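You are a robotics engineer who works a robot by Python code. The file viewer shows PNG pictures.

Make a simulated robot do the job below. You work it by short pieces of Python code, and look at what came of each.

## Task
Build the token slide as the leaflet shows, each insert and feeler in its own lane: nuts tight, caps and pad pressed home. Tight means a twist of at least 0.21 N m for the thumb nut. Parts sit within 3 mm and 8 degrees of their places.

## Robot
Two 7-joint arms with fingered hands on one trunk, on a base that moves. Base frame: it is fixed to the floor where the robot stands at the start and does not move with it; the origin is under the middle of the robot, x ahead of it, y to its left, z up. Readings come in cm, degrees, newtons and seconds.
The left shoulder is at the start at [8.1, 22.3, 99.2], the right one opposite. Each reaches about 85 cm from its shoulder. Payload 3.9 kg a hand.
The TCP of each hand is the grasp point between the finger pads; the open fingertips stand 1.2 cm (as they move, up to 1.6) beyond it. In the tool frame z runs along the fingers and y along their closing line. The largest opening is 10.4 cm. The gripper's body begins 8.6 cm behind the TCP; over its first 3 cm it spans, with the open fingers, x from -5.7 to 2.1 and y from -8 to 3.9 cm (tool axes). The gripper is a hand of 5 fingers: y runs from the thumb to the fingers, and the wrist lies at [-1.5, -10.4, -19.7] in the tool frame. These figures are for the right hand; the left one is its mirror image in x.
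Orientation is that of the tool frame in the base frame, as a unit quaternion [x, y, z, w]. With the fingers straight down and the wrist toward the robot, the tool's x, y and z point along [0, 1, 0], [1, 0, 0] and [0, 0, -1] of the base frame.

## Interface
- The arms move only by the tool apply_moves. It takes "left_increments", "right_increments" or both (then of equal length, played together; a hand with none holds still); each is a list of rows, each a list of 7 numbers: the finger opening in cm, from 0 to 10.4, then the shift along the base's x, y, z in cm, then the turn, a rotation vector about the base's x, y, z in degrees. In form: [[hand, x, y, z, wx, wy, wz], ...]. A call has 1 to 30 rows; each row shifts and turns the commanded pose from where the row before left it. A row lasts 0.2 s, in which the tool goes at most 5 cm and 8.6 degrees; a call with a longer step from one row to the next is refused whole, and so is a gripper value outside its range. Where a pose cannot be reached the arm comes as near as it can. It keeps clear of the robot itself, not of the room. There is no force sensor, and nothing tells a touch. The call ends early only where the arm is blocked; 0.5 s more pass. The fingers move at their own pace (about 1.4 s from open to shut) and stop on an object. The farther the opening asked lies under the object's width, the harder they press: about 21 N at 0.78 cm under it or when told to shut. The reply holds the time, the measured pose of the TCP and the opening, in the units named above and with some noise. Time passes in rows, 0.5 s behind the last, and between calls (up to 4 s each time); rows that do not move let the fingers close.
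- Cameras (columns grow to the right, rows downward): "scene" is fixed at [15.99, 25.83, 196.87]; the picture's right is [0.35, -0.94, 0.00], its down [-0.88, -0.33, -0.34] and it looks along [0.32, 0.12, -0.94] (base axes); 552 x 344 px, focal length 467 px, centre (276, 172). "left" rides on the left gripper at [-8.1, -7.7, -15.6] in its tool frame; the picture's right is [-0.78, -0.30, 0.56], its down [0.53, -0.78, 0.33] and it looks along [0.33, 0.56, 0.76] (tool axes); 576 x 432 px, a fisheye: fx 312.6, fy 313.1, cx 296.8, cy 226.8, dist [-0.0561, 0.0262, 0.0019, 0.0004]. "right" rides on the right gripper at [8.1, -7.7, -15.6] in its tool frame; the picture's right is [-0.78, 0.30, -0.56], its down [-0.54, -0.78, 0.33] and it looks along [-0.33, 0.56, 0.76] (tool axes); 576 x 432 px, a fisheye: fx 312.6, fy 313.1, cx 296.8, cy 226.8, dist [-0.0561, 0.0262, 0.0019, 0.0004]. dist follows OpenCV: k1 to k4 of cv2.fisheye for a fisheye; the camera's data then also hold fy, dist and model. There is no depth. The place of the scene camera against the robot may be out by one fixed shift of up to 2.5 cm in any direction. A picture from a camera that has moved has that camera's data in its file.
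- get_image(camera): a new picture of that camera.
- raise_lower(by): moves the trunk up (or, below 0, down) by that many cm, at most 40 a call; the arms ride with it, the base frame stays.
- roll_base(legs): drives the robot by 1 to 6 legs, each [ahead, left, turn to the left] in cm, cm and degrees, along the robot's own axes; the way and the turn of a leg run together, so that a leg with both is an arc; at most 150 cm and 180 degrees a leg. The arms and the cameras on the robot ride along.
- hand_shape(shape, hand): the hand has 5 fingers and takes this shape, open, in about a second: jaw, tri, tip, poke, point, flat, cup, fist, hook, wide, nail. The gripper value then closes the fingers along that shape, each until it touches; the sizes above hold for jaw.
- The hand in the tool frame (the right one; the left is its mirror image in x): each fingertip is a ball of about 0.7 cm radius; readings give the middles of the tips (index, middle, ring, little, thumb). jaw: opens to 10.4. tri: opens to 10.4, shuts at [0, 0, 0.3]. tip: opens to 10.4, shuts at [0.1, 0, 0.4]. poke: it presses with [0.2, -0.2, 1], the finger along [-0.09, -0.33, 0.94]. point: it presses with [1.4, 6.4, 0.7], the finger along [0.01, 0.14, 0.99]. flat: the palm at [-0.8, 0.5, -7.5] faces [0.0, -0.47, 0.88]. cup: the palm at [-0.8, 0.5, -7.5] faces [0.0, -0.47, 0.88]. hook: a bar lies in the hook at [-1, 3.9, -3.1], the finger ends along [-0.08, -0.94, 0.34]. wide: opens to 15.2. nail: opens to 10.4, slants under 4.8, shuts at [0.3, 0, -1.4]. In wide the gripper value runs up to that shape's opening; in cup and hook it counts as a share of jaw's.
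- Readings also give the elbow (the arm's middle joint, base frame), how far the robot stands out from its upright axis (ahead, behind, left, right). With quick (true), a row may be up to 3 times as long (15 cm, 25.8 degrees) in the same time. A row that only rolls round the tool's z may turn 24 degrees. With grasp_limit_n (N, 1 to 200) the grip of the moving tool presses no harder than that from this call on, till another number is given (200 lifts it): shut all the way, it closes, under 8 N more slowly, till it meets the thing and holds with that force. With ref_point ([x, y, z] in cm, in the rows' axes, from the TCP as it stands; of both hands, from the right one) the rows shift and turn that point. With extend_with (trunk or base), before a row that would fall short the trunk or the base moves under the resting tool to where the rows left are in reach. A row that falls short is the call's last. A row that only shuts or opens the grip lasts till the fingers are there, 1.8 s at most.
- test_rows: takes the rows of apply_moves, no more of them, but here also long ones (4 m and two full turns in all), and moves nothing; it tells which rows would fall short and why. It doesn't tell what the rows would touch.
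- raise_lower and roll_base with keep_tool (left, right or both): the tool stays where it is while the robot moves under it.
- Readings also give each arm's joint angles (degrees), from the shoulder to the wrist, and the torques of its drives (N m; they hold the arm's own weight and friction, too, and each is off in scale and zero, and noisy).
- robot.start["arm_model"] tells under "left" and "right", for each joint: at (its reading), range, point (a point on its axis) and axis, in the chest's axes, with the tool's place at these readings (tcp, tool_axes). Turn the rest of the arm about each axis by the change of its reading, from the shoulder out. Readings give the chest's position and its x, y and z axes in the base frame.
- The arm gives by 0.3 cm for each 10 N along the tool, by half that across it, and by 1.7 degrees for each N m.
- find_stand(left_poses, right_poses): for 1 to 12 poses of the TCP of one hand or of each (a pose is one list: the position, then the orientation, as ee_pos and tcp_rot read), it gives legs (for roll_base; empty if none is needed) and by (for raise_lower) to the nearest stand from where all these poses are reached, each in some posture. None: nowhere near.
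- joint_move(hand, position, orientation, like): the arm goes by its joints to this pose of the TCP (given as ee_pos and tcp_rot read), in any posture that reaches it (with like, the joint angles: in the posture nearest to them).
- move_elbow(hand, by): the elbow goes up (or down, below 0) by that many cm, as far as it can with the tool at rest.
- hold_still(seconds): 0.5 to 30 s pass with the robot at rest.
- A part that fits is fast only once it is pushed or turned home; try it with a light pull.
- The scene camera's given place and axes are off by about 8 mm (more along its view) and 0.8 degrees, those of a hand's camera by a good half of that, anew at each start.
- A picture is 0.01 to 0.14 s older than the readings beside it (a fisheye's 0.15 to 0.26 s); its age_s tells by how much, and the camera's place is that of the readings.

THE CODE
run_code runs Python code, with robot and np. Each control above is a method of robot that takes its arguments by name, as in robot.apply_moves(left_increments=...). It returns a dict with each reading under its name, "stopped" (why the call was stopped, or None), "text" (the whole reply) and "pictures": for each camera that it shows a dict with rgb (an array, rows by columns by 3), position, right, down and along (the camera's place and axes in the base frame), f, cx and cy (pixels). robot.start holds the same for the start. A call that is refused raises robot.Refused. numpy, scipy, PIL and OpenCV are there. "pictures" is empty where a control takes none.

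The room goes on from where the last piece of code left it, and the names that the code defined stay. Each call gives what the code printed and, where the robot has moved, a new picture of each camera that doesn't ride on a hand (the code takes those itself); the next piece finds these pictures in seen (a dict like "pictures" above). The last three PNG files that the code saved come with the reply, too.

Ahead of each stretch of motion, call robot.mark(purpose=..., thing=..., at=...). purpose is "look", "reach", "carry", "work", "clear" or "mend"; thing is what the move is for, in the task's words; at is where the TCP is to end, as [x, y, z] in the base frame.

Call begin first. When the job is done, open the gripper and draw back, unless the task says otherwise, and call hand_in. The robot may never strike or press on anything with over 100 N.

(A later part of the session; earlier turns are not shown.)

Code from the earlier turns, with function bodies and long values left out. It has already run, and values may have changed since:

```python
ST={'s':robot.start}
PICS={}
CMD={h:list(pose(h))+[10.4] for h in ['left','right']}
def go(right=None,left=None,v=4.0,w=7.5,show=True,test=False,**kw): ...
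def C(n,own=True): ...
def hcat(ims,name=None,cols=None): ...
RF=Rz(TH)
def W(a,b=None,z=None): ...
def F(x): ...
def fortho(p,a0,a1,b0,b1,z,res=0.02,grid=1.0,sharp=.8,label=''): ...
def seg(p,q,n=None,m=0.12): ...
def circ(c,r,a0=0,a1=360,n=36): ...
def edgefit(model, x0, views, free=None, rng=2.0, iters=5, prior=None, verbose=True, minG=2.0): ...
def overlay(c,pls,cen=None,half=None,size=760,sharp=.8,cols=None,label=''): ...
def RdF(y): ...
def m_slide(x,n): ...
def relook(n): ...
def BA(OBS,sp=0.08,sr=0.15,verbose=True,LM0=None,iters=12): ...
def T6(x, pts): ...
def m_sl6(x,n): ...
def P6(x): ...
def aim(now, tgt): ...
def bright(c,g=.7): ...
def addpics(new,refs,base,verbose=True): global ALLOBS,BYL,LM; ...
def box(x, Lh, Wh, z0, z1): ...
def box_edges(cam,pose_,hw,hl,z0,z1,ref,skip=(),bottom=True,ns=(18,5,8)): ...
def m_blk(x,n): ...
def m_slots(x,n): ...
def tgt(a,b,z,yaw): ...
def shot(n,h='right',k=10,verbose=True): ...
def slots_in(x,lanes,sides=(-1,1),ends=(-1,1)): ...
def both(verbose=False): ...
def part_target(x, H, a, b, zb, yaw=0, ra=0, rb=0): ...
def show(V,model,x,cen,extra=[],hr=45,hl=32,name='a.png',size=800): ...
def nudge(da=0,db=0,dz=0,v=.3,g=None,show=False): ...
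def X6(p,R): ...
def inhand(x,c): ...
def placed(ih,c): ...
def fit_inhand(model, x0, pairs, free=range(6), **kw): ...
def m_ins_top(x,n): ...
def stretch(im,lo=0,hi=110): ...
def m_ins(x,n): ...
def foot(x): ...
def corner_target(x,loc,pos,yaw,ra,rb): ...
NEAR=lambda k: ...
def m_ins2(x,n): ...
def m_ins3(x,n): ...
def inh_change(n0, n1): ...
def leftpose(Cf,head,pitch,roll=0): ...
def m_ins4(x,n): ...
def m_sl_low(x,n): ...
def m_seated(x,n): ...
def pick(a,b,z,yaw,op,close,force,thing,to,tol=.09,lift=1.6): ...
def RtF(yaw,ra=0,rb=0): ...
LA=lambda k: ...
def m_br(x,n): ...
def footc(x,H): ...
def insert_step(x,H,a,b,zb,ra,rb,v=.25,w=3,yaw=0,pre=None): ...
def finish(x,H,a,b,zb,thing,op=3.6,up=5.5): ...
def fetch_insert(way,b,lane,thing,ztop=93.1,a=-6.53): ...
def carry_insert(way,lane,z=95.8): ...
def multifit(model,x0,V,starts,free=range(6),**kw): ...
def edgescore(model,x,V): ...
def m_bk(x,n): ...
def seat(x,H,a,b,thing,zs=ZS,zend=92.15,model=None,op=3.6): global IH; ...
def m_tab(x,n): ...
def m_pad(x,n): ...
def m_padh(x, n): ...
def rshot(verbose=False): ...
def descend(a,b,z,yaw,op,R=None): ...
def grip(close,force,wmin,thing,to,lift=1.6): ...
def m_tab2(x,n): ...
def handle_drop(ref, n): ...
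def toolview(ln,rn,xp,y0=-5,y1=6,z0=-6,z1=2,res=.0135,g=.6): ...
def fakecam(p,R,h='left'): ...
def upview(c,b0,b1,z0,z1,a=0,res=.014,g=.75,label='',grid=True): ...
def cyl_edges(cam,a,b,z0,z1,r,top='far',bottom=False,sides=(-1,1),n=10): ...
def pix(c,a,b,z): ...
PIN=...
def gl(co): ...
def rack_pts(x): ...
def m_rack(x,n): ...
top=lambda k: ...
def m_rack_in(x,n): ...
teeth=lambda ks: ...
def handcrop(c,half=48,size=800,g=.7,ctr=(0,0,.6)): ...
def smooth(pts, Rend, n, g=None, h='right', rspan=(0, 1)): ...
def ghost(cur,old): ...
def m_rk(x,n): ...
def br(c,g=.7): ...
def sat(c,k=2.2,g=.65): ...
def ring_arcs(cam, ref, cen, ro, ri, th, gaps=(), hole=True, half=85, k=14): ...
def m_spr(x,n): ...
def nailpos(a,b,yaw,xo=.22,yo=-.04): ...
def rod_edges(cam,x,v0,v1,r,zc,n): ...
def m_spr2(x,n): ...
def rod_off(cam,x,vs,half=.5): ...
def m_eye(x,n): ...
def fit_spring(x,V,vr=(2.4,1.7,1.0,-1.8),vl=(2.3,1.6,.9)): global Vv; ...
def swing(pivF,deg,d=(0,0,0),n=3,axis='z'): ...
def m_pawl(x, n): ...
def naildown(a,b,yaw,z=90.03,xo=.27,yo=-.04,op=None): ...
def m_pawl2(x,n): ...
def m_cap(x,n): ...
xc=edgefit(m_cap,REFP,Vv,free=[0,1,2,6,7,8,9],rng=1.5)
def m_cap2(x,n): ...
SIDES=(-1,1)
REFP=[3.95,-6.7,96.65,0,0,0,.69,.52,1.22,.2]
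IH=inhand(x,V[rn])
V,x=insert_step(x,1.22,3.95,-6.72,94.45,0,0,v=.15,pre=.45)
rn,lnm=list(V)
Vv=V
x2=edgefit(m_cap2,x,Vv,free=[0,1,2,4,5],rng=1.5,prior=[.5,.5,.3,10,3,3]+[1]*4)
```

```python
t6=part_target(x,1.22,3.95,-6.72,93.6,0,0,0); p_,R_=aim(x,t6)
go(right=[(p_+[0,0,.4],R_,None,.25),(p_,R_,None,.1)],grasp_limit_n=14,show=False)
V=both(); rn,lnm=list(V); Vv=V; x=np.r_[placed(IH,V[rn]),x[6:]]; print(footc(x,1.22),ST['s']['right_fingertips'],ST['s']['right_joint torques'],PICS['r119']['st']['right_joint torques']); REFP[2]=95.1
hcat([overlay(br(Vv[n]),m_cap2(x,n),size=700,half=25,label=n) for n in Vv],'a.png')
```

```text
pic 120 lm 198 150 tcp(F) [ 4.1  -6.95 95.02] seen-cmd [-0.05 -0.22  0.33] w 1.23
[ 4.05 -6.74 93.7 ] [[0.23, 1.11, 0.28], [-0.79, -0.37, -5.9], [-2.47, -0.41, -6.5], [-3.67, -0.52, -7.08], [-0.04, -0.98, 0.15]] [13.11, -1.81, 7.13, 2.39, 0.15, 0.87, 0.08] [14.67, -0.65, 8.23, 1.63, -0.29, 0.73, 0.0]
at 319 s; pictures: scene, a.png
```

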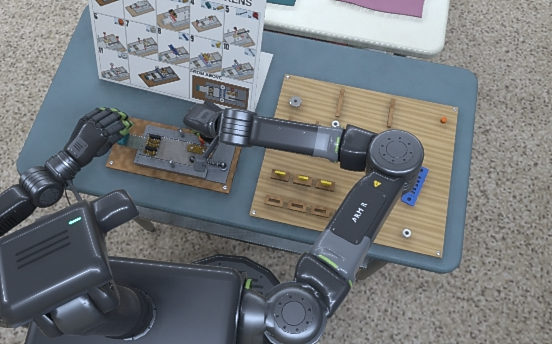

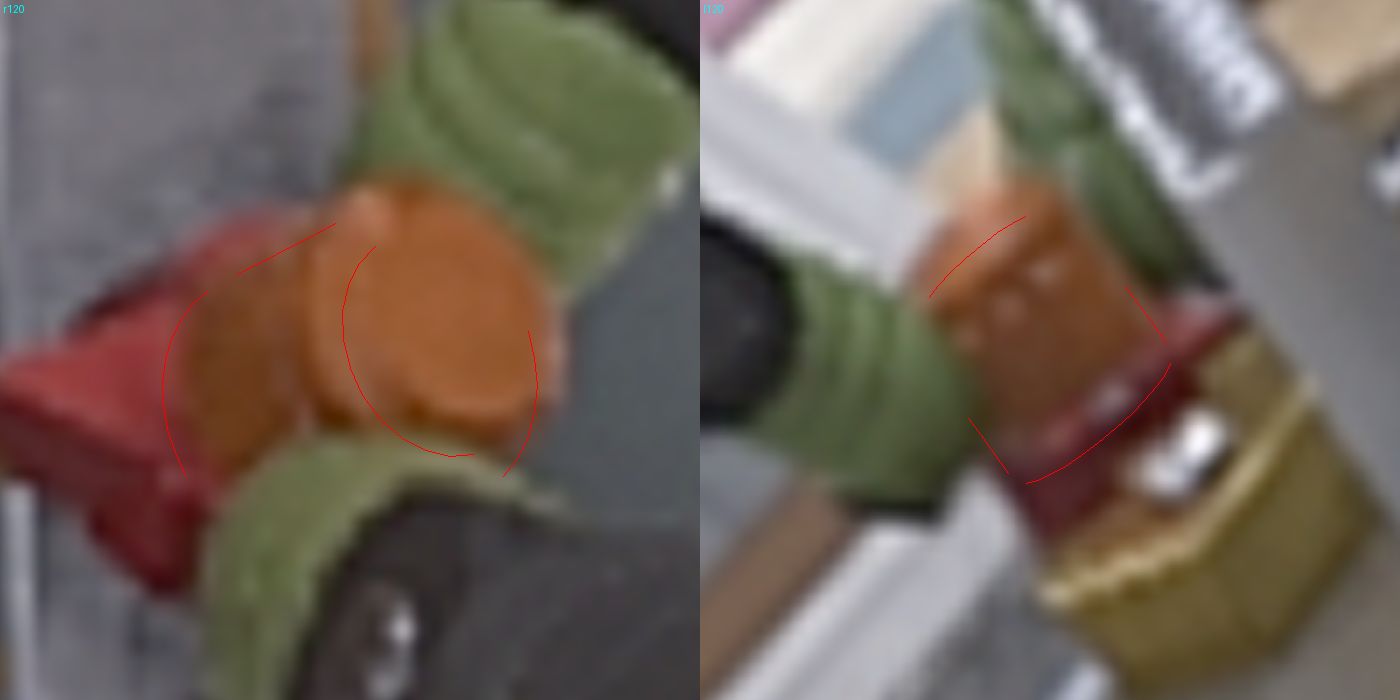

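```python
def capfit(V,a,b,z):
    global Vv,REFP
    Vv=V; REFP=[a,b,z,0,0,0,.69,.52,1.22,.2]
    return multifit(m_cap2,REFP,V,[np.array([0,0,dz,0,0,0]) for dz in (-.15,0,.15)],free=[0,1,2],rng=1.6,prior=[.05,.05,.3,10,3,3]+[1]*4)
xa=capfit(V,3.95,-6.72,95.15)
go(right=[(CMD['right'][0]+RF@[-.06,0.02,-.38],None,None,.1)],grasp_limit_n=20,show=False)
V=both(); rn,lnm=list(V); print(ST['s']['right_fingertips'],ST['s']['right_joint torques'])
xb=capfit(V,3.95,-6.72,95.1)
hcat([overlay(br(Vv[n]),m_cap2(xa,n),size=700,half=25,label=n) for n in Vv],'a.png')
```

```text
best 0.5 [ 3.94 -6.68 95.24  0.    0.    0.  ]
pic 121 lm 199 151 tcp(F) [ 4.11 -6.94 94.9 ] seen-cmd [ 0.01 -0.23  0.58] w 1.15
[[0.16, 0.93, 0.39], [-0.79, -0.37, -5.9], [-2.47, -0.41, -6.5], [-3.67, -0.52, -7.08], [-0.08, -1.02, 0.23]] [11.2, -1.62, 5.28, 2.66, 0.47, 0.59, 0.08]
best 0.51 [ 3.94 -6.7  95.24  0.    0.    0.  ]
at 321 s; pictures: scene, a.png
```

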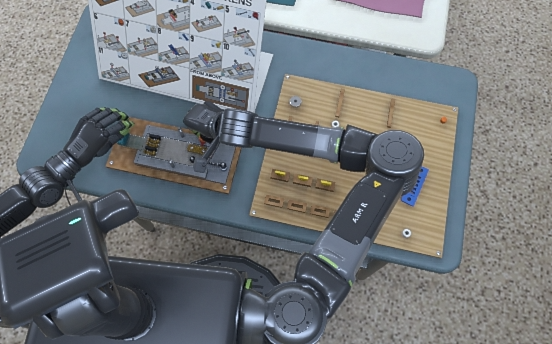

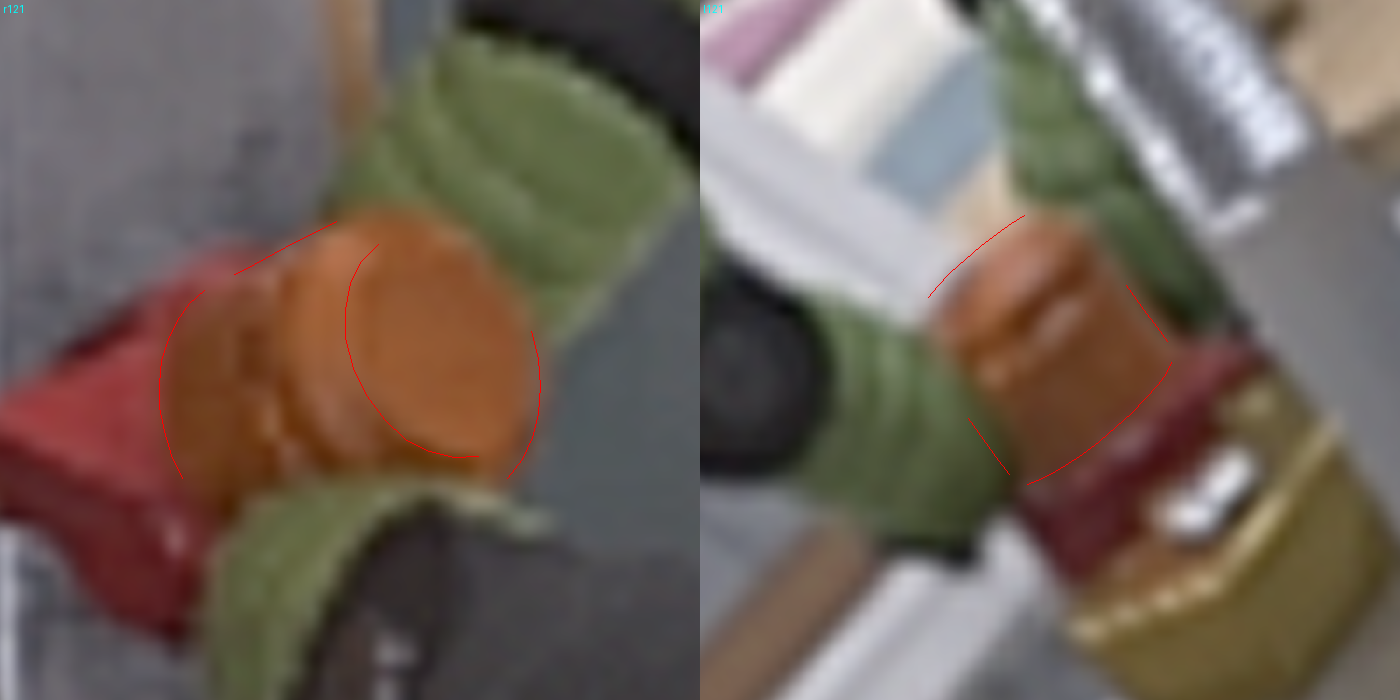

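```python
robot.mark(purpose='work',thing='light pull on the cap to try it',at=list(map(float,W(4.0,-6.9,95.5))))
go(right=[(CMD['right'][0]+RF@[.05,0,1.02],None,None,.3)],show=False)
V=both(); rn,lnm=list(V); print(ST['s']['right_fingertips'],ST['s']['right_joint torques'])
xb=capfit(V,3.95,-6.72,95.35)
hcat([overlay(br(Vv[n]),m_cap2(xa,n),size=700,half=25,label=n) for n in Vv],'a.png')
```

```text
pic 122 lm 203 147 tcp(F) [ 4.13 -7.03 95.53] seen-cmd [-0.01 -0.31  0.2 ] w 1.14
[[0.16, 0.93, 0.39], [-0.79, -0.37, -5.9], [-2.47, -0.41, -6.5], [-3.67, -0.52, -7.08], [0.23, -0.98, 0.25]] [14.32, -1.5, 8.34, 2.77, 0.11, 1.15, 0.13]
best 0.47 [ 3.89 -6.76 95.63  0.    0.    0.  ]
at 322 s; pictures: scene, a.png
```

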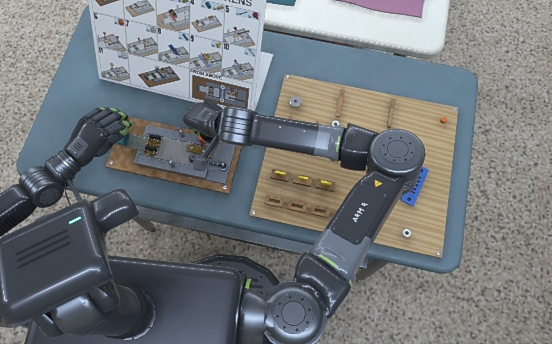

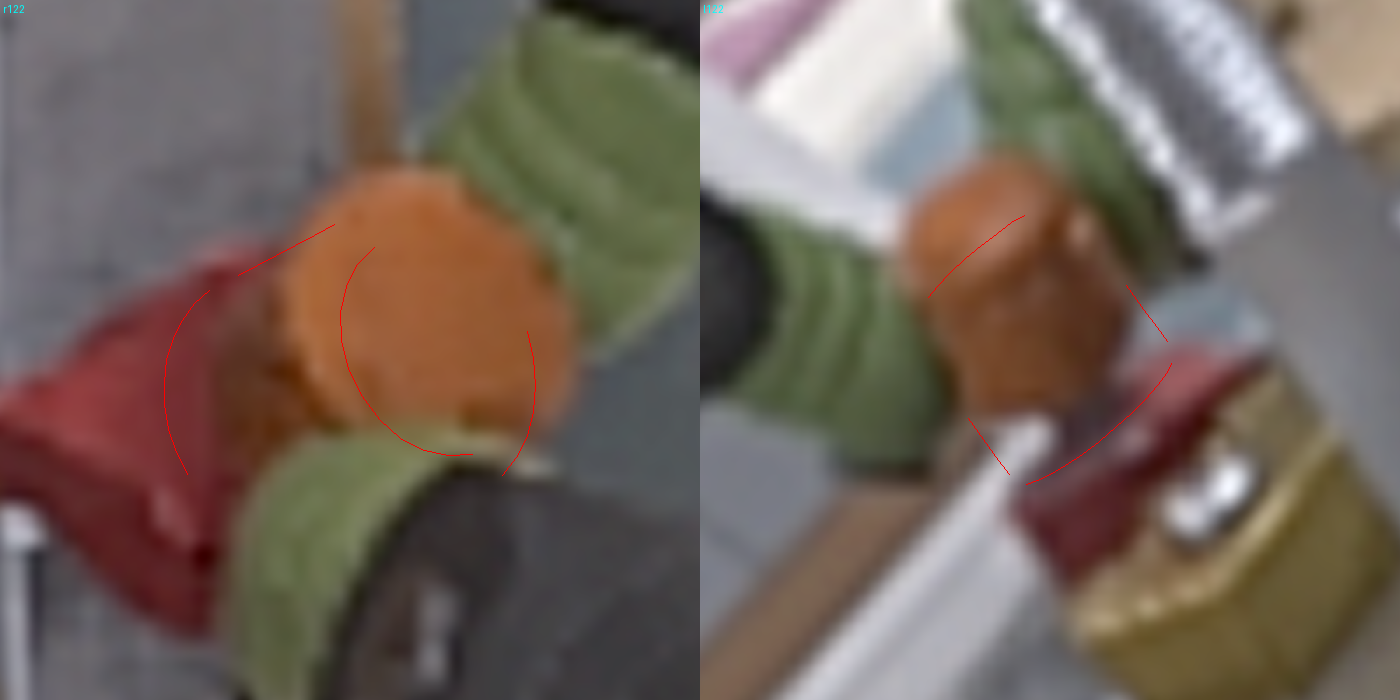

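```python
robot.mark(purpose='work',thing='cap back down onto the pawl pin',at=list(map(float,W(4.05,-6.9,95.0))))
go(right=[(CMD['right'][0]+RF@[-.04,0.06,-.62],None,None,.16)],grasp_limit_n=8,show=False)
V=both(); rn,lnm=list(V); print(ST['s']['right_fingertips'],ST['s']['right_joint torques']); Vv=V
hcat([overlay(br(Vv[n]),m_cap2(xa,n),size=700,half=25,label=n) for n in Vv],'a.png')
```

```text
pic 123 lm 201 148 tcp(F) [ 4.14 -6.99 95.06] seen-cmd [ 0.04 -0.33  0.35] w 1.06
[[0.11, 1.08, 0.34], [-0.79, -0.37, -5.9], [-2.47, -0.41, -6.5], [-3.67, -0.52, -7.08], [0.16, -1.06, 0.23]] [13.0, -2.23, 7.31, 2.91, 0.27, 1.08, 0.14]
at 324 s; pictures: scene, a.png
```

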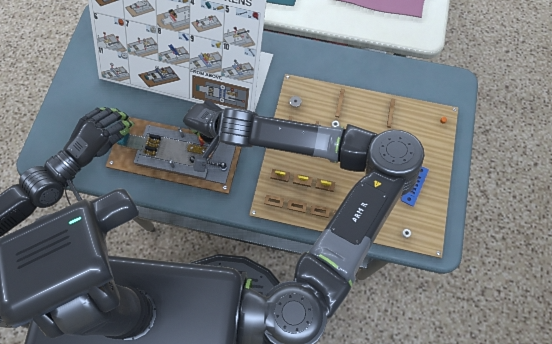

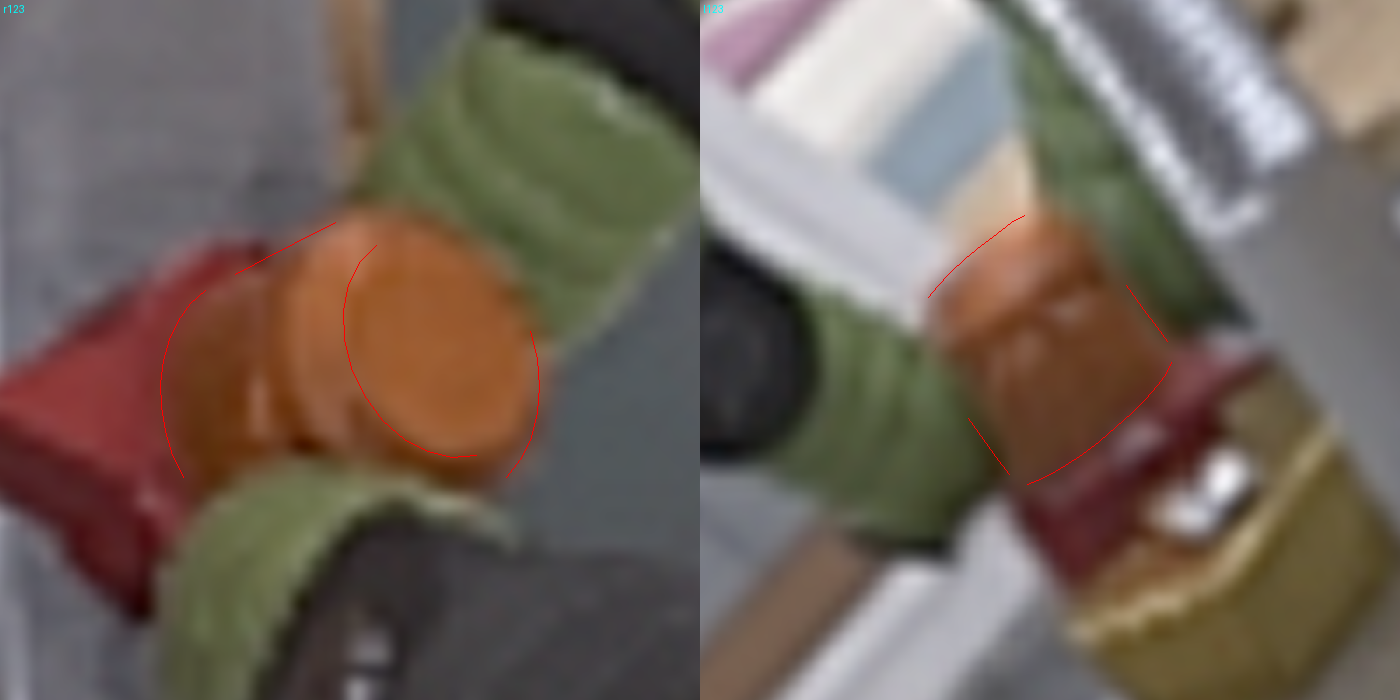

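```python
names=['r4','r5','r6','r95','r106','r107','s5','s4']
hcat([fortho(C(n),20,26,-65.5,-59.5,91.94,res=.014,label=n) for n in names],'b.png',4)
p_,R_=tgt(23,-62.6,94.6,34)
_=go(right=[(CMD['right'][0]+[0,0,3],None,2.4)]+[(W(8,-25,100),RdF(55),None,4.5),(p_,R_,None,4.5),(p_+[0,0,-2.8],None,None)],test=True)
```

```text
17 rows: every row is in reach
right fingertips at the last pose, as now bent (base frame): [[78.5, 7.0, 91.3], [78.1, 5.4, 97.6], [79.2, 4.0, 98.2], [79.9, 3.1, 98.8], [76.8, 5.6, 91.4]]
at 324 s; pictures: scene, b.png
```

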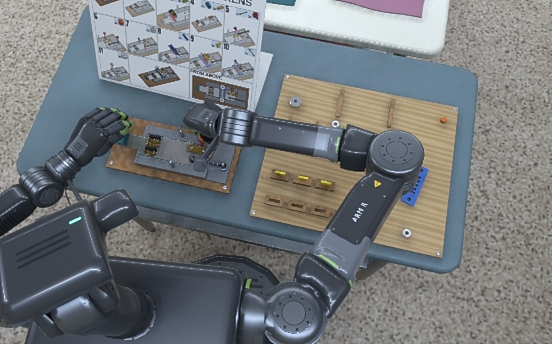

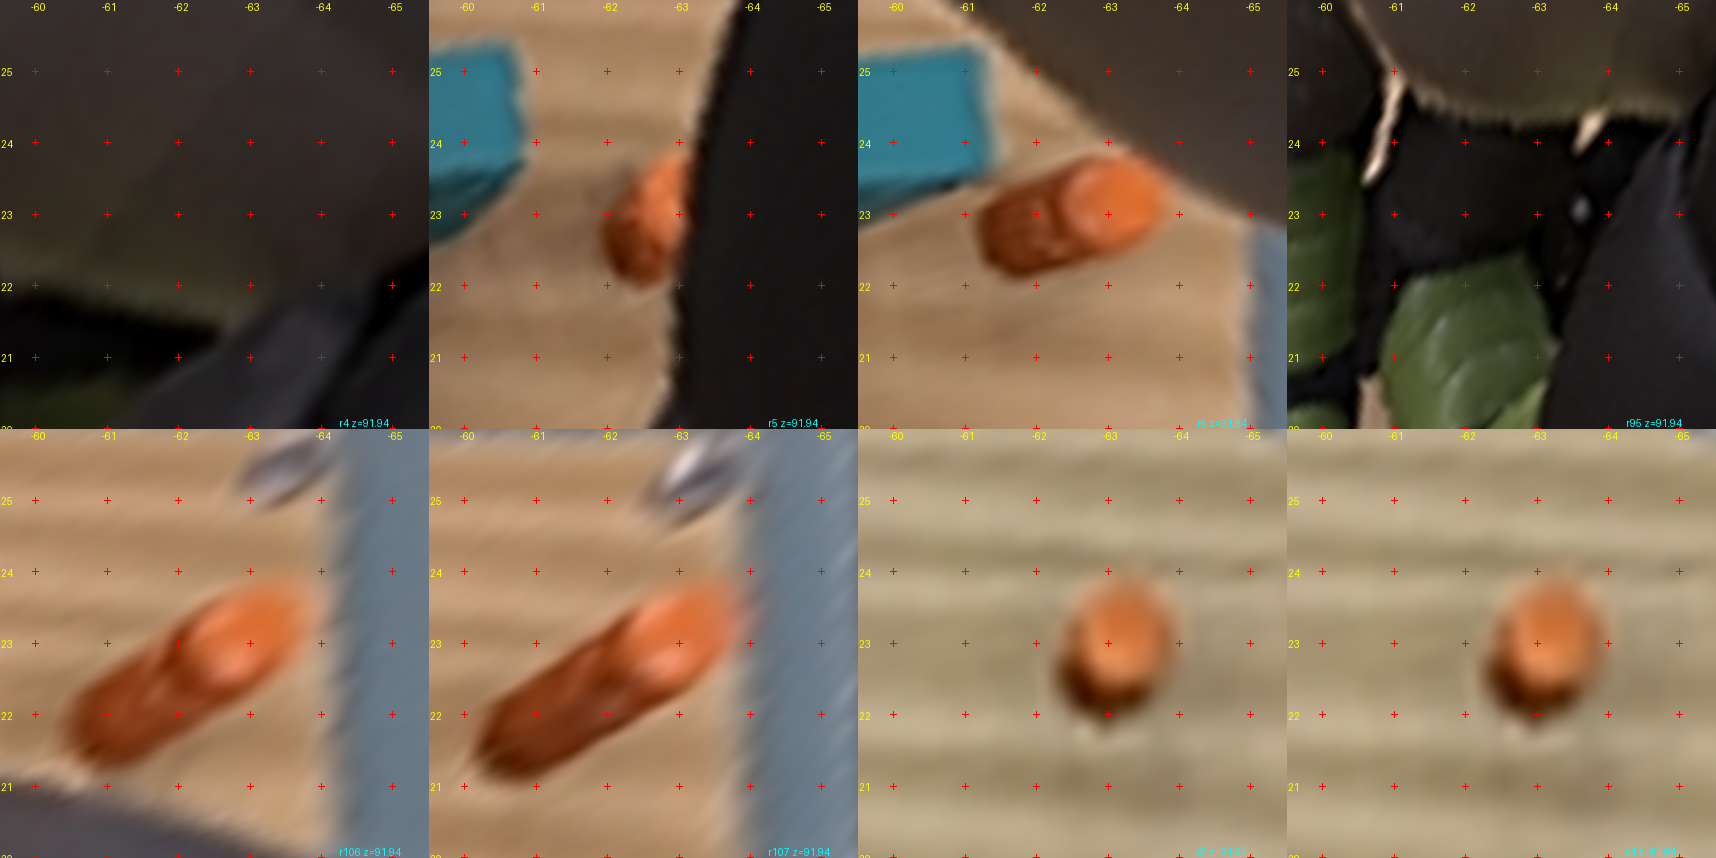

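```python
robot.mark(purpose='clear',thing='cap on the pawl pin',at=list(map(float,W(4.2,-7.5,98))))
p0=CMD['right'][0]+RF@[-.08,.1,.1]
go(right=[(p0,None,1.7),(None,None,2.2),(None,None,2.5),(p0+[0,0,.5],None,2.5),(p0+[0,0,2.2],None,2.5)],show=False)
robot.mark(purpose='reach',thing='second cap',at=list(map(float,W(23.15,-63.15,92.0))))
p_,R_=tgt(23.15,-63.15,94.6,34)
go(right=smooth([W(4.6,-10,99.5),W(7.5,-26,100),p_+RF@[-2,4,3],p_],R_,21,g=2.4))
c=rshot(); n=list(PICS)[-1]; print(ST['s']['right_fingertips'])
GAP={}; Vv={k:C(k) for k in ['r6','r106','r107',n]}; REFP=[23.15,-63.15,91.94,0,0,0]+list(xc[6:]); 
xc2=edgefit(m_cap,REFP,Vv,free=[0,1,2],rng=1.8)
hcat([overlay(Vv[k],m_cap(xc2,k),size=440,label=k) for k in Vv],'a.png')
l=shot('lchk1','left',verbose=False); upview(l,-16,-3,92,97,3.95,.009).save('b.png')
```

```text
right t 331.8 pos [77.82  5.79 94.47] err [-0.27  0.02  0.22] roterr [ 0.06 -0.15 -0.34] w 2.53 q [ 81.  65. -90.  47. 123. -56. -56.] elb [ 41.   1. 119.]
r124 lm 68 tcp [ 22.8  -62.81  94.44] seen-cmd [-0.31  0.01  0.19] w 2.53
[[0.03, 1.82, 0.42], [-0.94, -0.38, -4.85], [-2.5, -0.64, -5.55], [-3.57, -0.77, -6.24], [-0.01, -1.95, 0.33]]
fit [ 23.18 -63.15  92.07   0.     0.     0.     0.7    0.52   1.27   0.35] sd [0.01 0.01 0.02] rms 0.30
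at 332 s; pictures: scene, a.png, b.png
```

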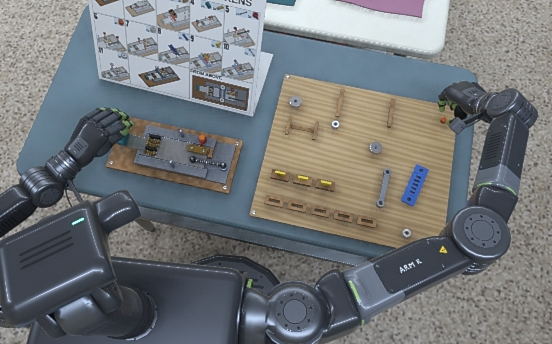

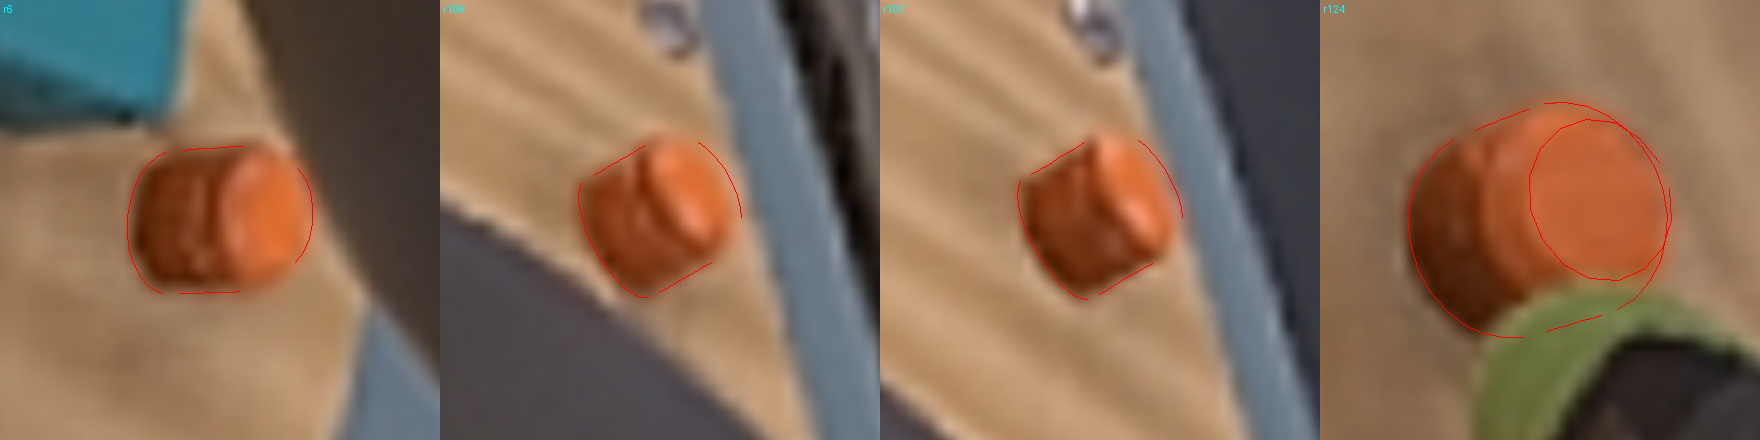

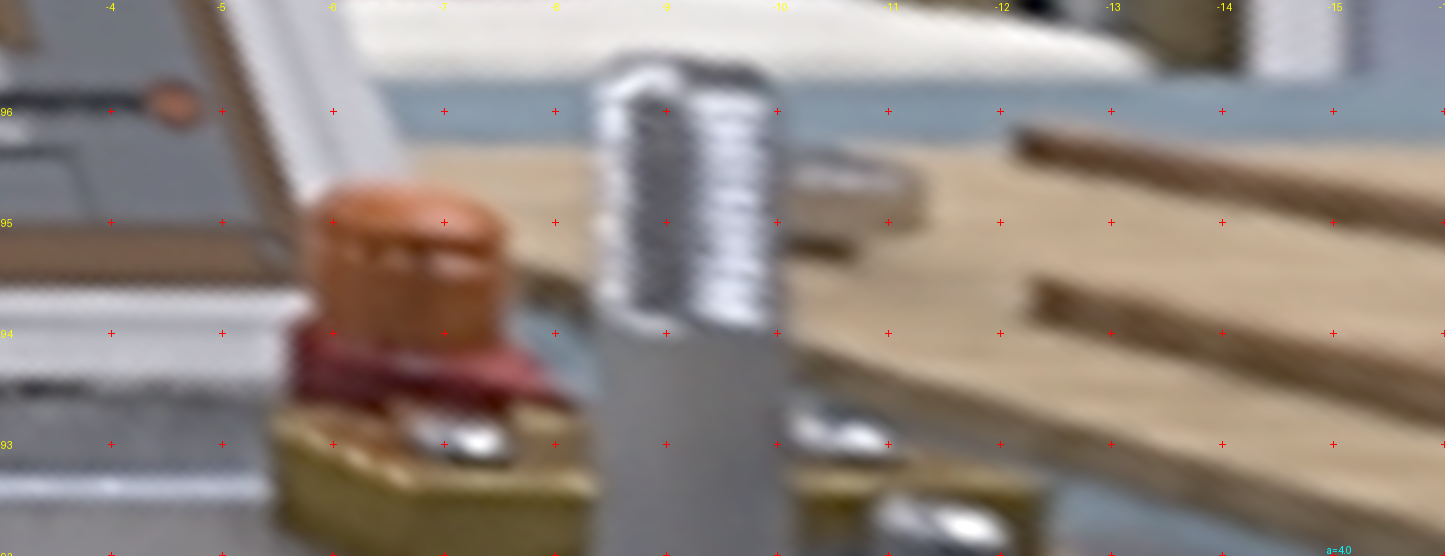

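```python
ta,tb=nailpos(23.19,-63.17,34,.03,-.05)
c=descend(ta,tb,91.98,34,2.4); n=list(PICS)[-1]; print(ST['s']['right_fingertips']); Vv={n:c}
hcat([overlay(c,m_cap(xc2,n),size=700,half=45,label=n),fortho(c,20,26,-66,-60,91.7,res=.009,label=n)],'a.png')
```

```text
r125 lm 66 tcp [ 23.33 -63.11  92.01] seen-cmd [-0.23  0.07  0.22] w 2.53
 off [0.09 0.06 0.03]
[[0.03, 1.82, 0.42], [-0.94, -0.38, -4.85], [-2.5, -0.64, -5.55], [-3.57, -0.77, -6.24], [-0.01, -1.95, 0.33]]
at 334 s; pictures: scene, a.png
```

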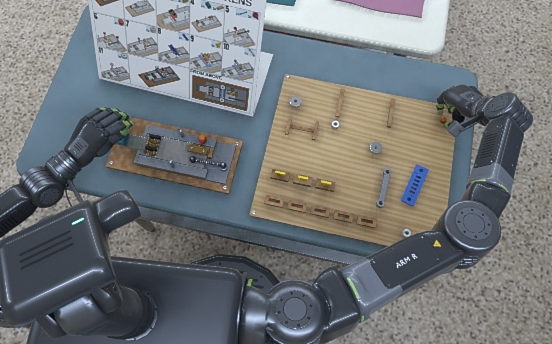

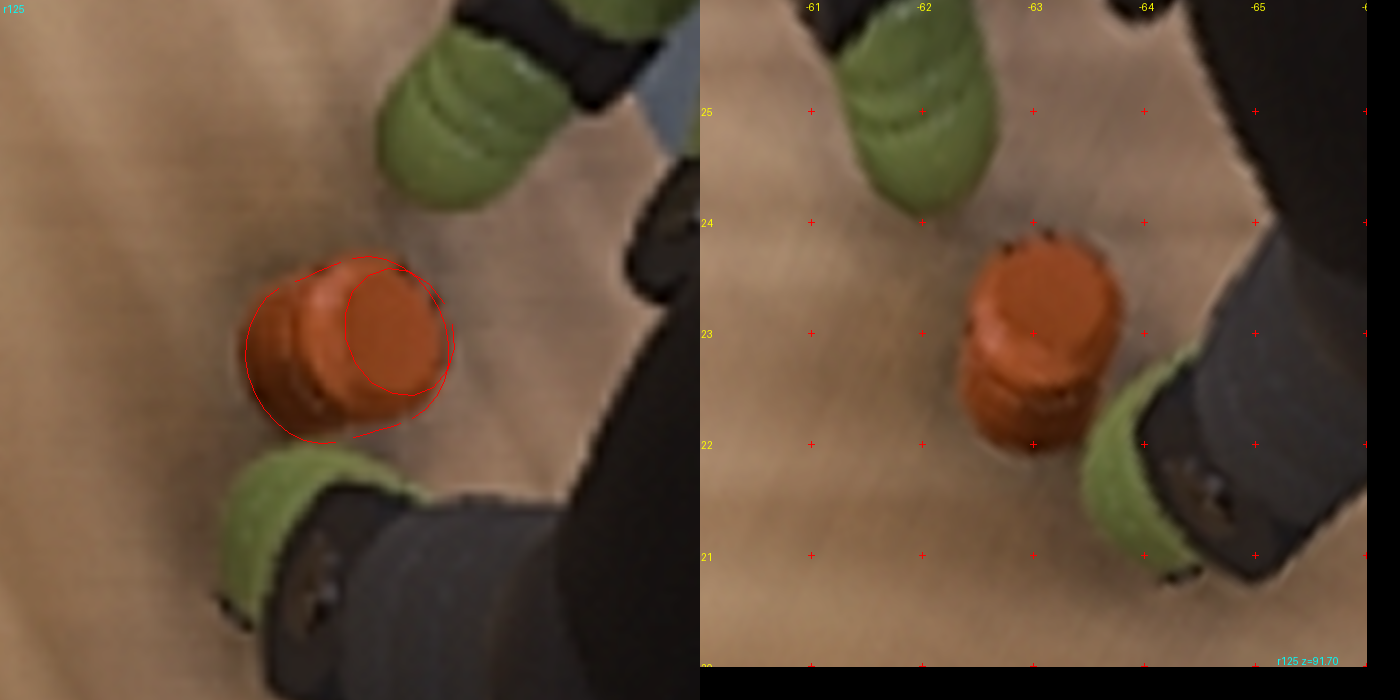

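```python
go(right=[(CMD['right'][0]+RF@[-.1,-.04,-.15],None,0.0),(None,None,0.0)],grasp_limit_n=8,show=False); w_=ST['s']['right_grip_width']; ft=ST['s']['right_fingertips']; print('closed',w_,ft)
assert ft[0][1]-ft[4][1]>2.1
robot.mark(purpose='carry',thing='cap for the spring post',at=list(map(float,W(-1.4,-13.2,95.2))))
nudge(0,0,1.6,v=.8)
c=rshot(); ft=ST['s']['right_fingertips']; im0=handcrop(c,45,500); assert ft[0][1]-ft[4][1]>2.1
ta,tb=nailpos(-1.42,-13.2,34,.1,.1)
p_,R_=tgt(ta,tb,96.8,34)
go(right=smooth([CMD['right'][0]+RF@[-1,2,3],W(8,-36,99),p_+RF@[1.2,-3,1.3],p_],R_,23))
V=both(); rn,lnm=list(V); print(ST['s']['right_fingertips'])
Vv=V; SIDES=(-1,1); REFP=[-1.42,-13.2,96.68,0,0,0,.69,.52,1.22,.2]
def m_cap2(x,n):
    ro,rt,H,ch=x[6:10]; cl=(F(Vv[n]['position'])-np.array(REFP[:3])); ang=np.degrees(np.arctan2(-cl[1],-cl[0]))
    pt=lambda t,r,z:(r*np.cos(np.radians(t)),r*np.sin(np.radians(t)),z)
    if n[0]=='l':
        L=[circ((0,0,-H),ro,ang+115,ang+245,12),circ((0,0,0),rt,ang-55,ang+55,8)]+[seg(pt(ang+90*s,ro,-.65),pt(ang+90*s,ro,-H),5,.06) for s in SIDES]
    else:
        L=[circ((0,0,-H),ro,ang+100,ang+185,10),circ((0,0,-ch),ro,ang-75,ang-10,7),circ((0,0,0),rt,ang+100,ang+260,12),seg(pt(ang+90,ro,-ch),pt(ang+90,ro,-H),6,.1)]
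    return [T6(x,e) for e in L]
x=multifit(m_cap2,REFP,Vv,[np.array([da,db,0,0,0,0]) for da in (-.15,0,.15) for db in (-.15,0,.15)],free=[0,1,2,4,5],rng=2.0,prior=[.5,.5,.3,10,3,3]+[1]*4)
x=edgefit(m_cap2,x,Vv,free=[0,1,2,4,5],rng=1.2,prior=[.5,.5,.3,10,3,3]+[1]*4)
hcat([im0]+[overlay(br(Vv[n]),m_cap2(x,n)+cyl_edges(V[n],*PIN['post'][:2],93.8,PIN['post'][2],.27),size=600,half=25,label=n) for n in Vv],'a.png'); print(footc(x,1.22))
```

```text
closed 0.53 [[0.12, 1.34, 0.5], [-0.87, -0.37, -4.73], [-2.5, -0.64, -5.55], [-3.57, -0.77, -6.24], [-0.03, -1.27, 0.38]]
r126 lm 72 tcp [ 23.21 -63.26  93.48] seen-cmd [-0.25 -0.05  0.24] w 0.86
right t 341.7 pos [47.25 51.33 96.75] err [-0.01 -0.2   0.19] roterr [ 0.21  0.14 -0.09] w 0.81 q [ 86.  36. -98. 133.  45. -74.  77.] elb [ 50.  15. 120.]
pic 127 lm 257 181 tcp(F) [ -1.29 -13.52  96.81] seen-cmd [-0.09 -0.23  0.25] w 0.81
[[0.15, 1.12, 0.35], [-0.74, -0.24, -5.93], [-2.52, -0.39, -6.48], [-3.75, -0.61, -6.98], [0.18, -1.0, 0.31]]
best 0.5 [ -1.09 -13.41  96.66   0.     2.75   3.72]
fit [ -1.02 -13.42  96.65   0.     3.64   1.15   0.69   0.52   1.22   0.2 ] sd [0.02 0.02 0.01 1.1  1.34] rms 0.42
[ -1.05 -13.34  95.44]
at 342 s; pictures: scene, a.png
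```

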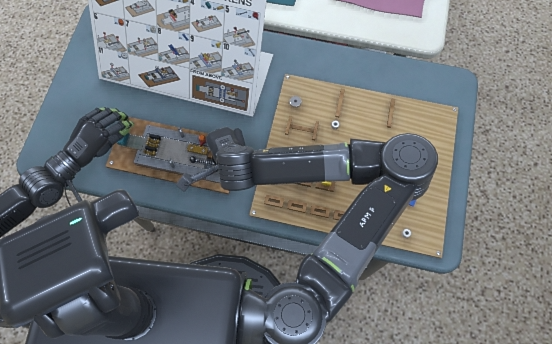

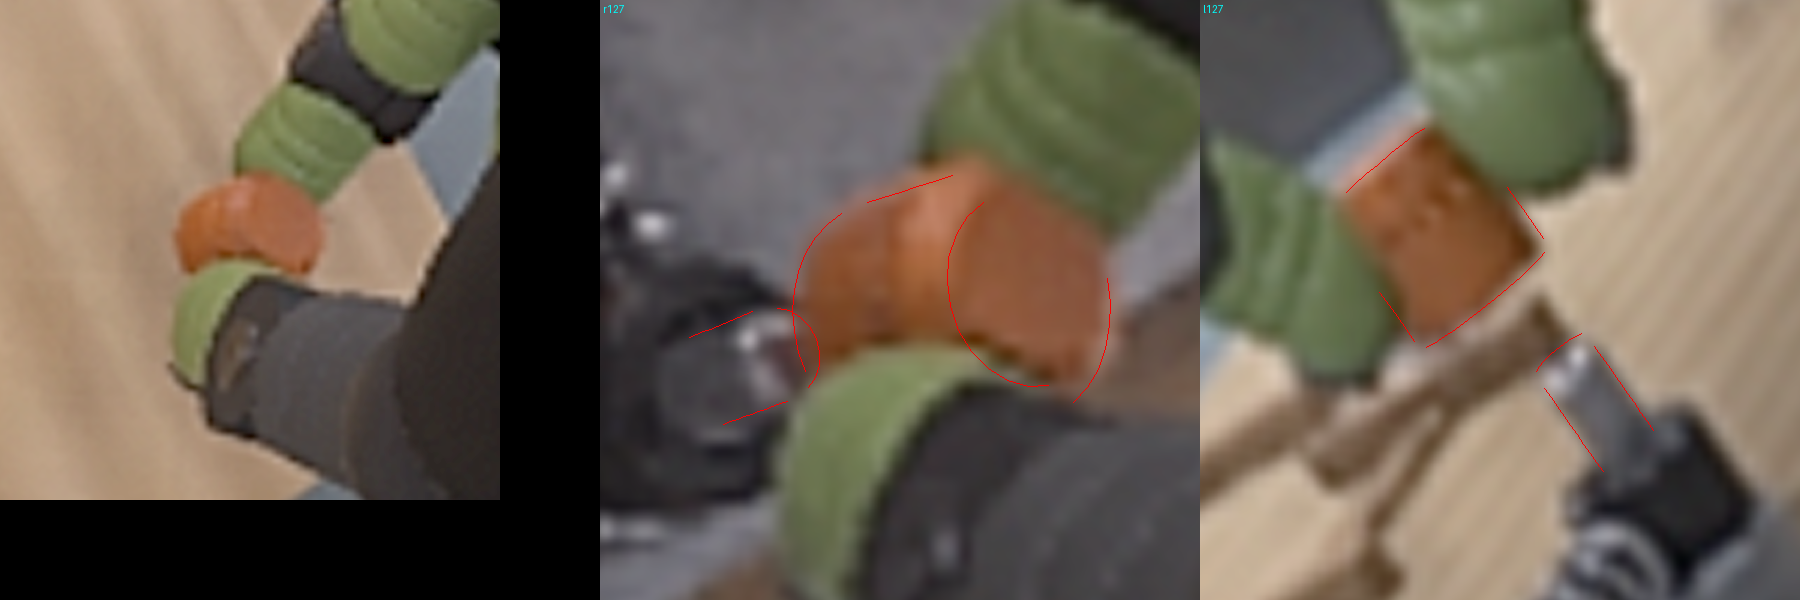

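```python
def tiltxy(deg,dirdeg):  # top leans toward direction dirdeg (F)
    return -deg*np.sin(np.radians(dirdeg)), deg*np.cos(np.radians(dirdeg))
st=[np.array([.2+da,-.1+db,0,0,*tiltxy(t,-56)]) for t in (5,12,20) for da in (-.15,0,.15) for db in (-.15,.1)]
x=multifit(m_cap2,REFP,Vv,st,free=[0,1,2,4,5],rng=2.0,prior=[.5,.5,.3,10,20,20]+[1]*4)
x=edgefit(m_cap2,x,Vv,free=[0,1,2,4,5],rng=1.2,prior=[.5,.5,.3,10,20,20]+[1]*4)
hcat([overlay(sat(Vv[n],1.4,.8),m_cap2(x,n),size=800,half=22,label=n) for n in Vv]+[overlay(sat(Vv[n],1.4,.8),[np.tile(T6(x,[0,0,-.6]),(2,1))],size=800,half=22,label=n) for n in Vv],'a.png',2); print(footc(x,1.22))
```

```text
best 0.55 [ -1.01 -13.41  96.65   0.     3.98   1.24]
fit [ -1.   -13.4   96.66   0.     3.01   1.39   0.69   0.52   1.22   0.2 ] sd [0.02 0.02 0.01 1.09 1.24] rms 0.32
[ -1.03 -13.34  95.44]
at 342 s; pictures: a.png
```

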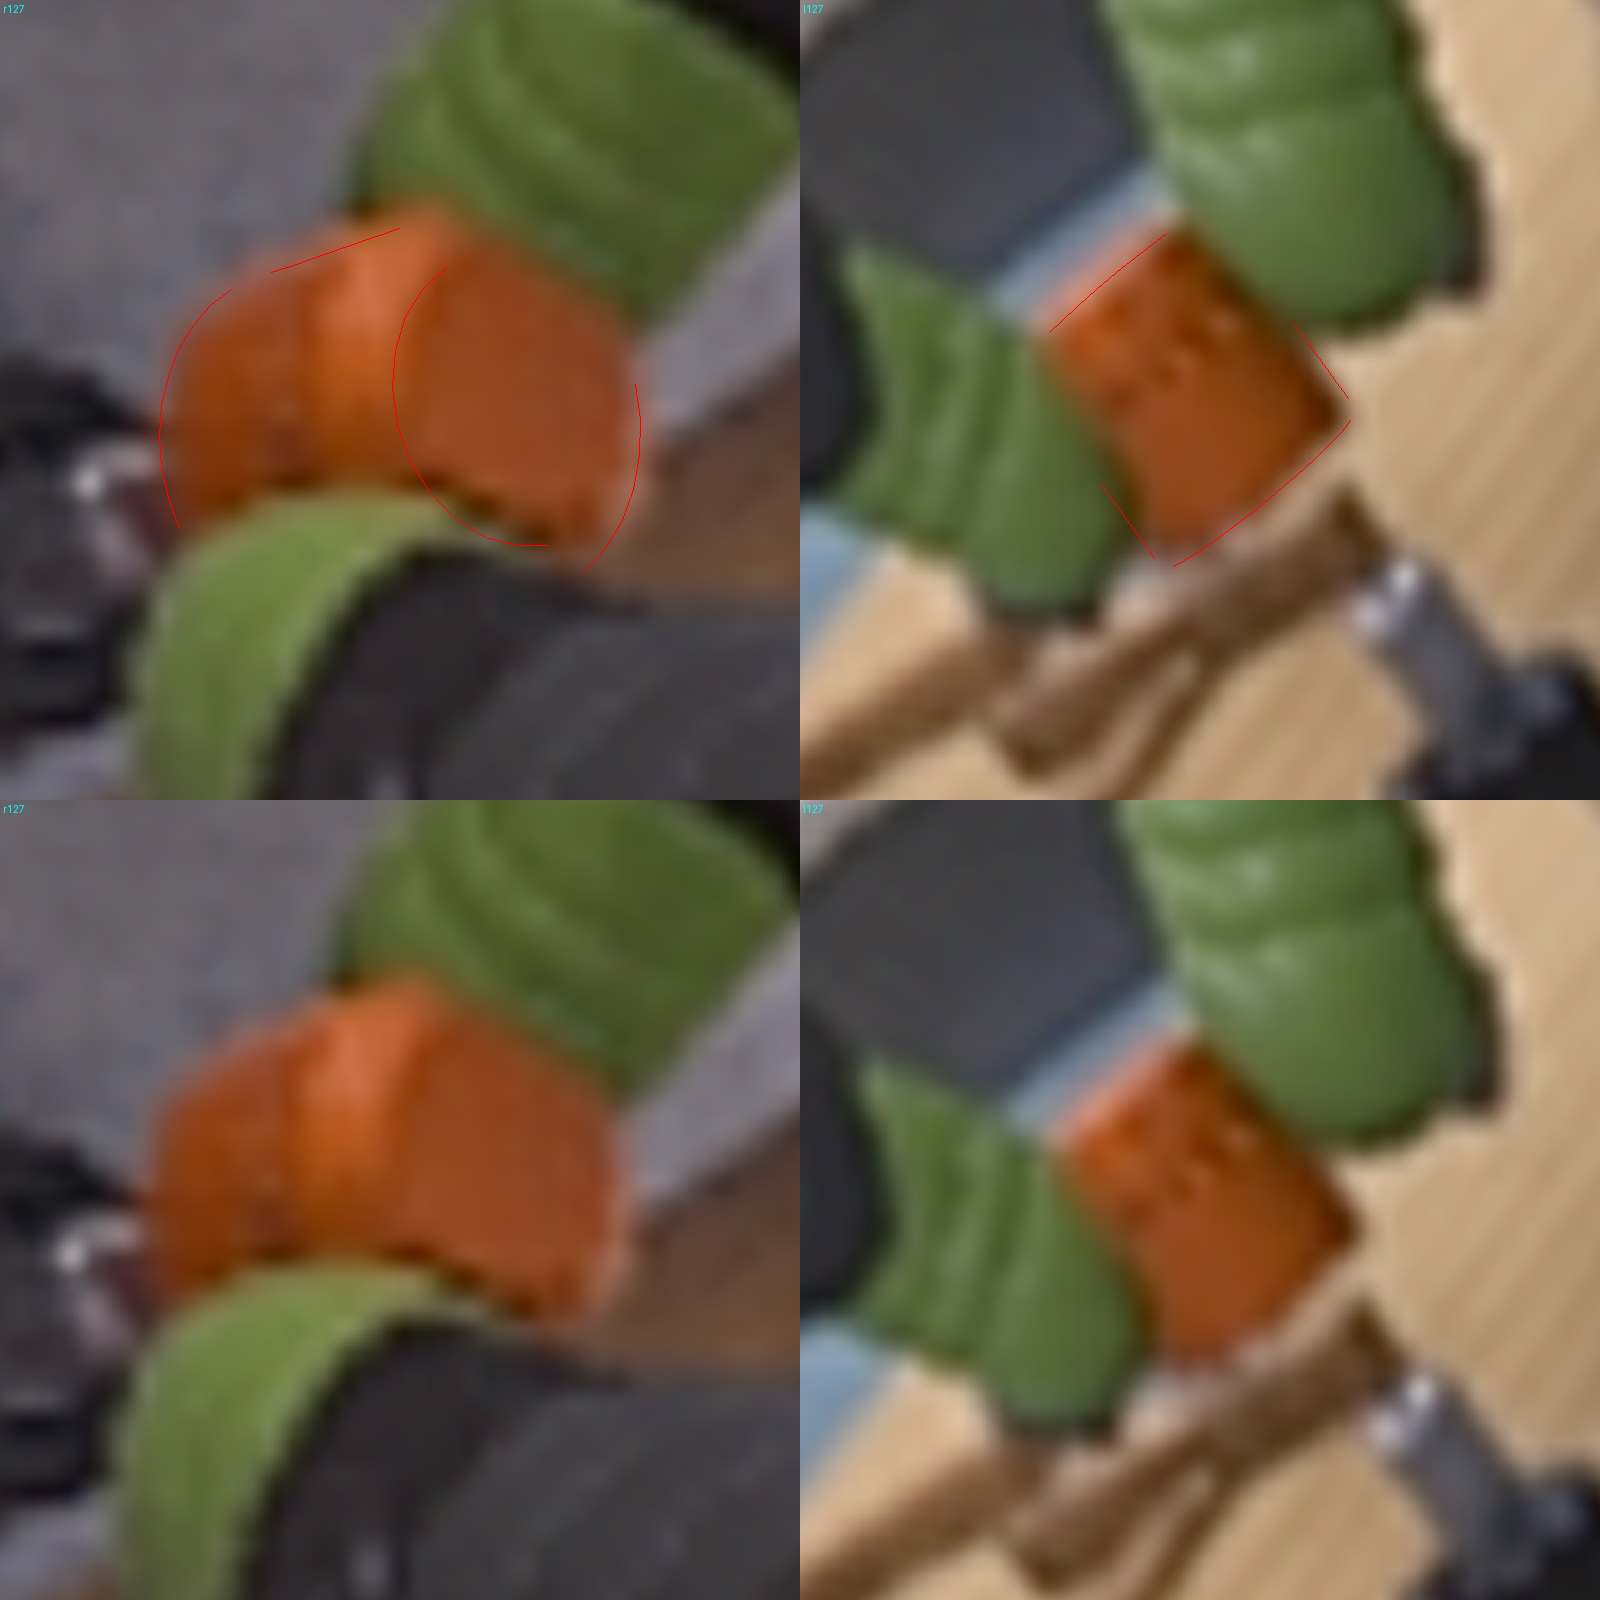

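```python
x[4]=4.2; x[5]=2; x[0]+=.01; x[1]-=.01
IH=inhand(x,V[rn])
V,x=insert_step(x,1.22,-1.42,-13.2,95.02,0,0,v=.2); rn,lnm=list(V); Vv=V; REFP[2]=96.2
x2=edgefit(m_cap2,x,Vv,free=[0,1,2,4,5],rng=1.3,prior=[.5,.5,.3,10,3,3]+[1]*4); print(footc(x2,1.22))
hcat([overlay(br(Vv[n]),m_cap2(x2,n)+cyl_edges(V[n],*PIN['post'][:2],93.8,PIN['post'][2],.27),size=700,half=25,label=n) for n in Vv],'a.png')
```

```text
pic 128 lm 248 183 tcp(F) [ -1.72 -13.2   96.38] seen-cmd [-0.09 -0.14  0.24] w 0.81
foot [ -1.41 -13.12  95.01] angles [ 0.09 -0.13 -0.12]
fit [ -1.34 -13.05  96.21   0.09  -4.76   3.8    0.69   0.52   1.22   0.2 ] sd [0.02 0.02 0.02 1.06 1.27] rms 0.29
[ -1.42 -13.15  94.99]
at 344 s; pictures: scene, a.png
```

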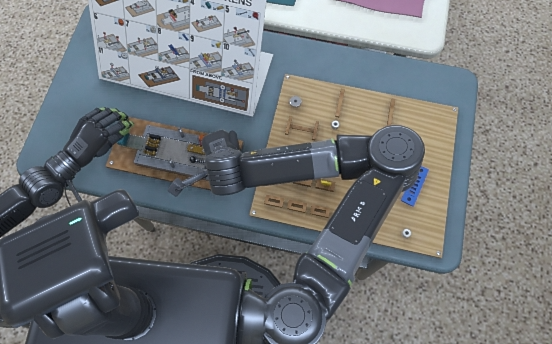

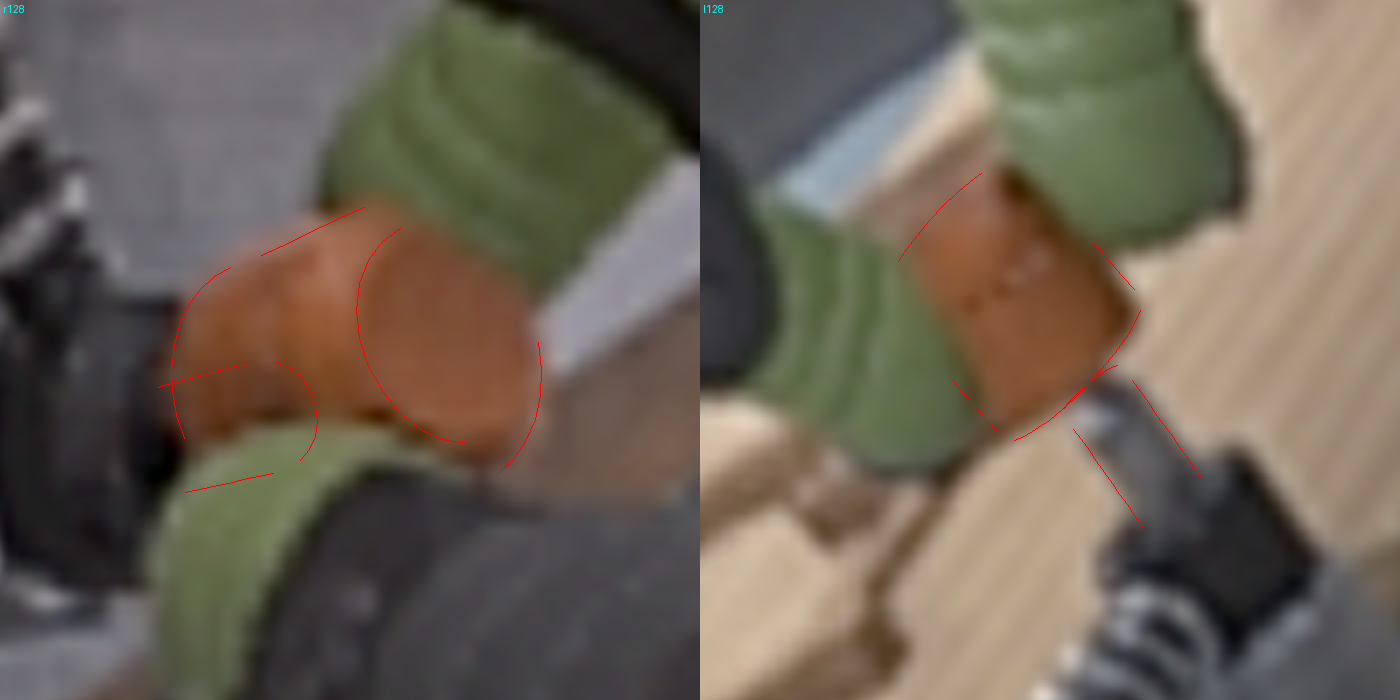

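```python
x=(x+x2)/2; IH=inhand(x,V[rn])
robot.mark(purpose='work',thing='cap onto the spring post',at=list(map(float,W(-1.7,-13.25,95.3))))
V,x=insert_step(x,1.22,-1.42,-13.2,94.45,0,0,v=.15,pre=.5); rn,lnm=list(V); Vv=V; REFP[2]=95.7
hcat([overlay(br(Vv[n]),m_cap2(x,n)+cyl_edges(V[n],*PIN['post'][:2],93.8,PIN['post'][2],.27),size=700,half=25,label=n) for n in Vv],'a.png')
```

```text
pic 129 lm 259 183 tcp(F) [ -1.83 -13.28  95.86] seen-cmd [-0.14 -0.09  0.29] w 0.8
foot [ -1.48 -13.14  94.5 ] angles [-0.2   0.14 -0.07]
at 346 s; pictures: scene, a.png
```

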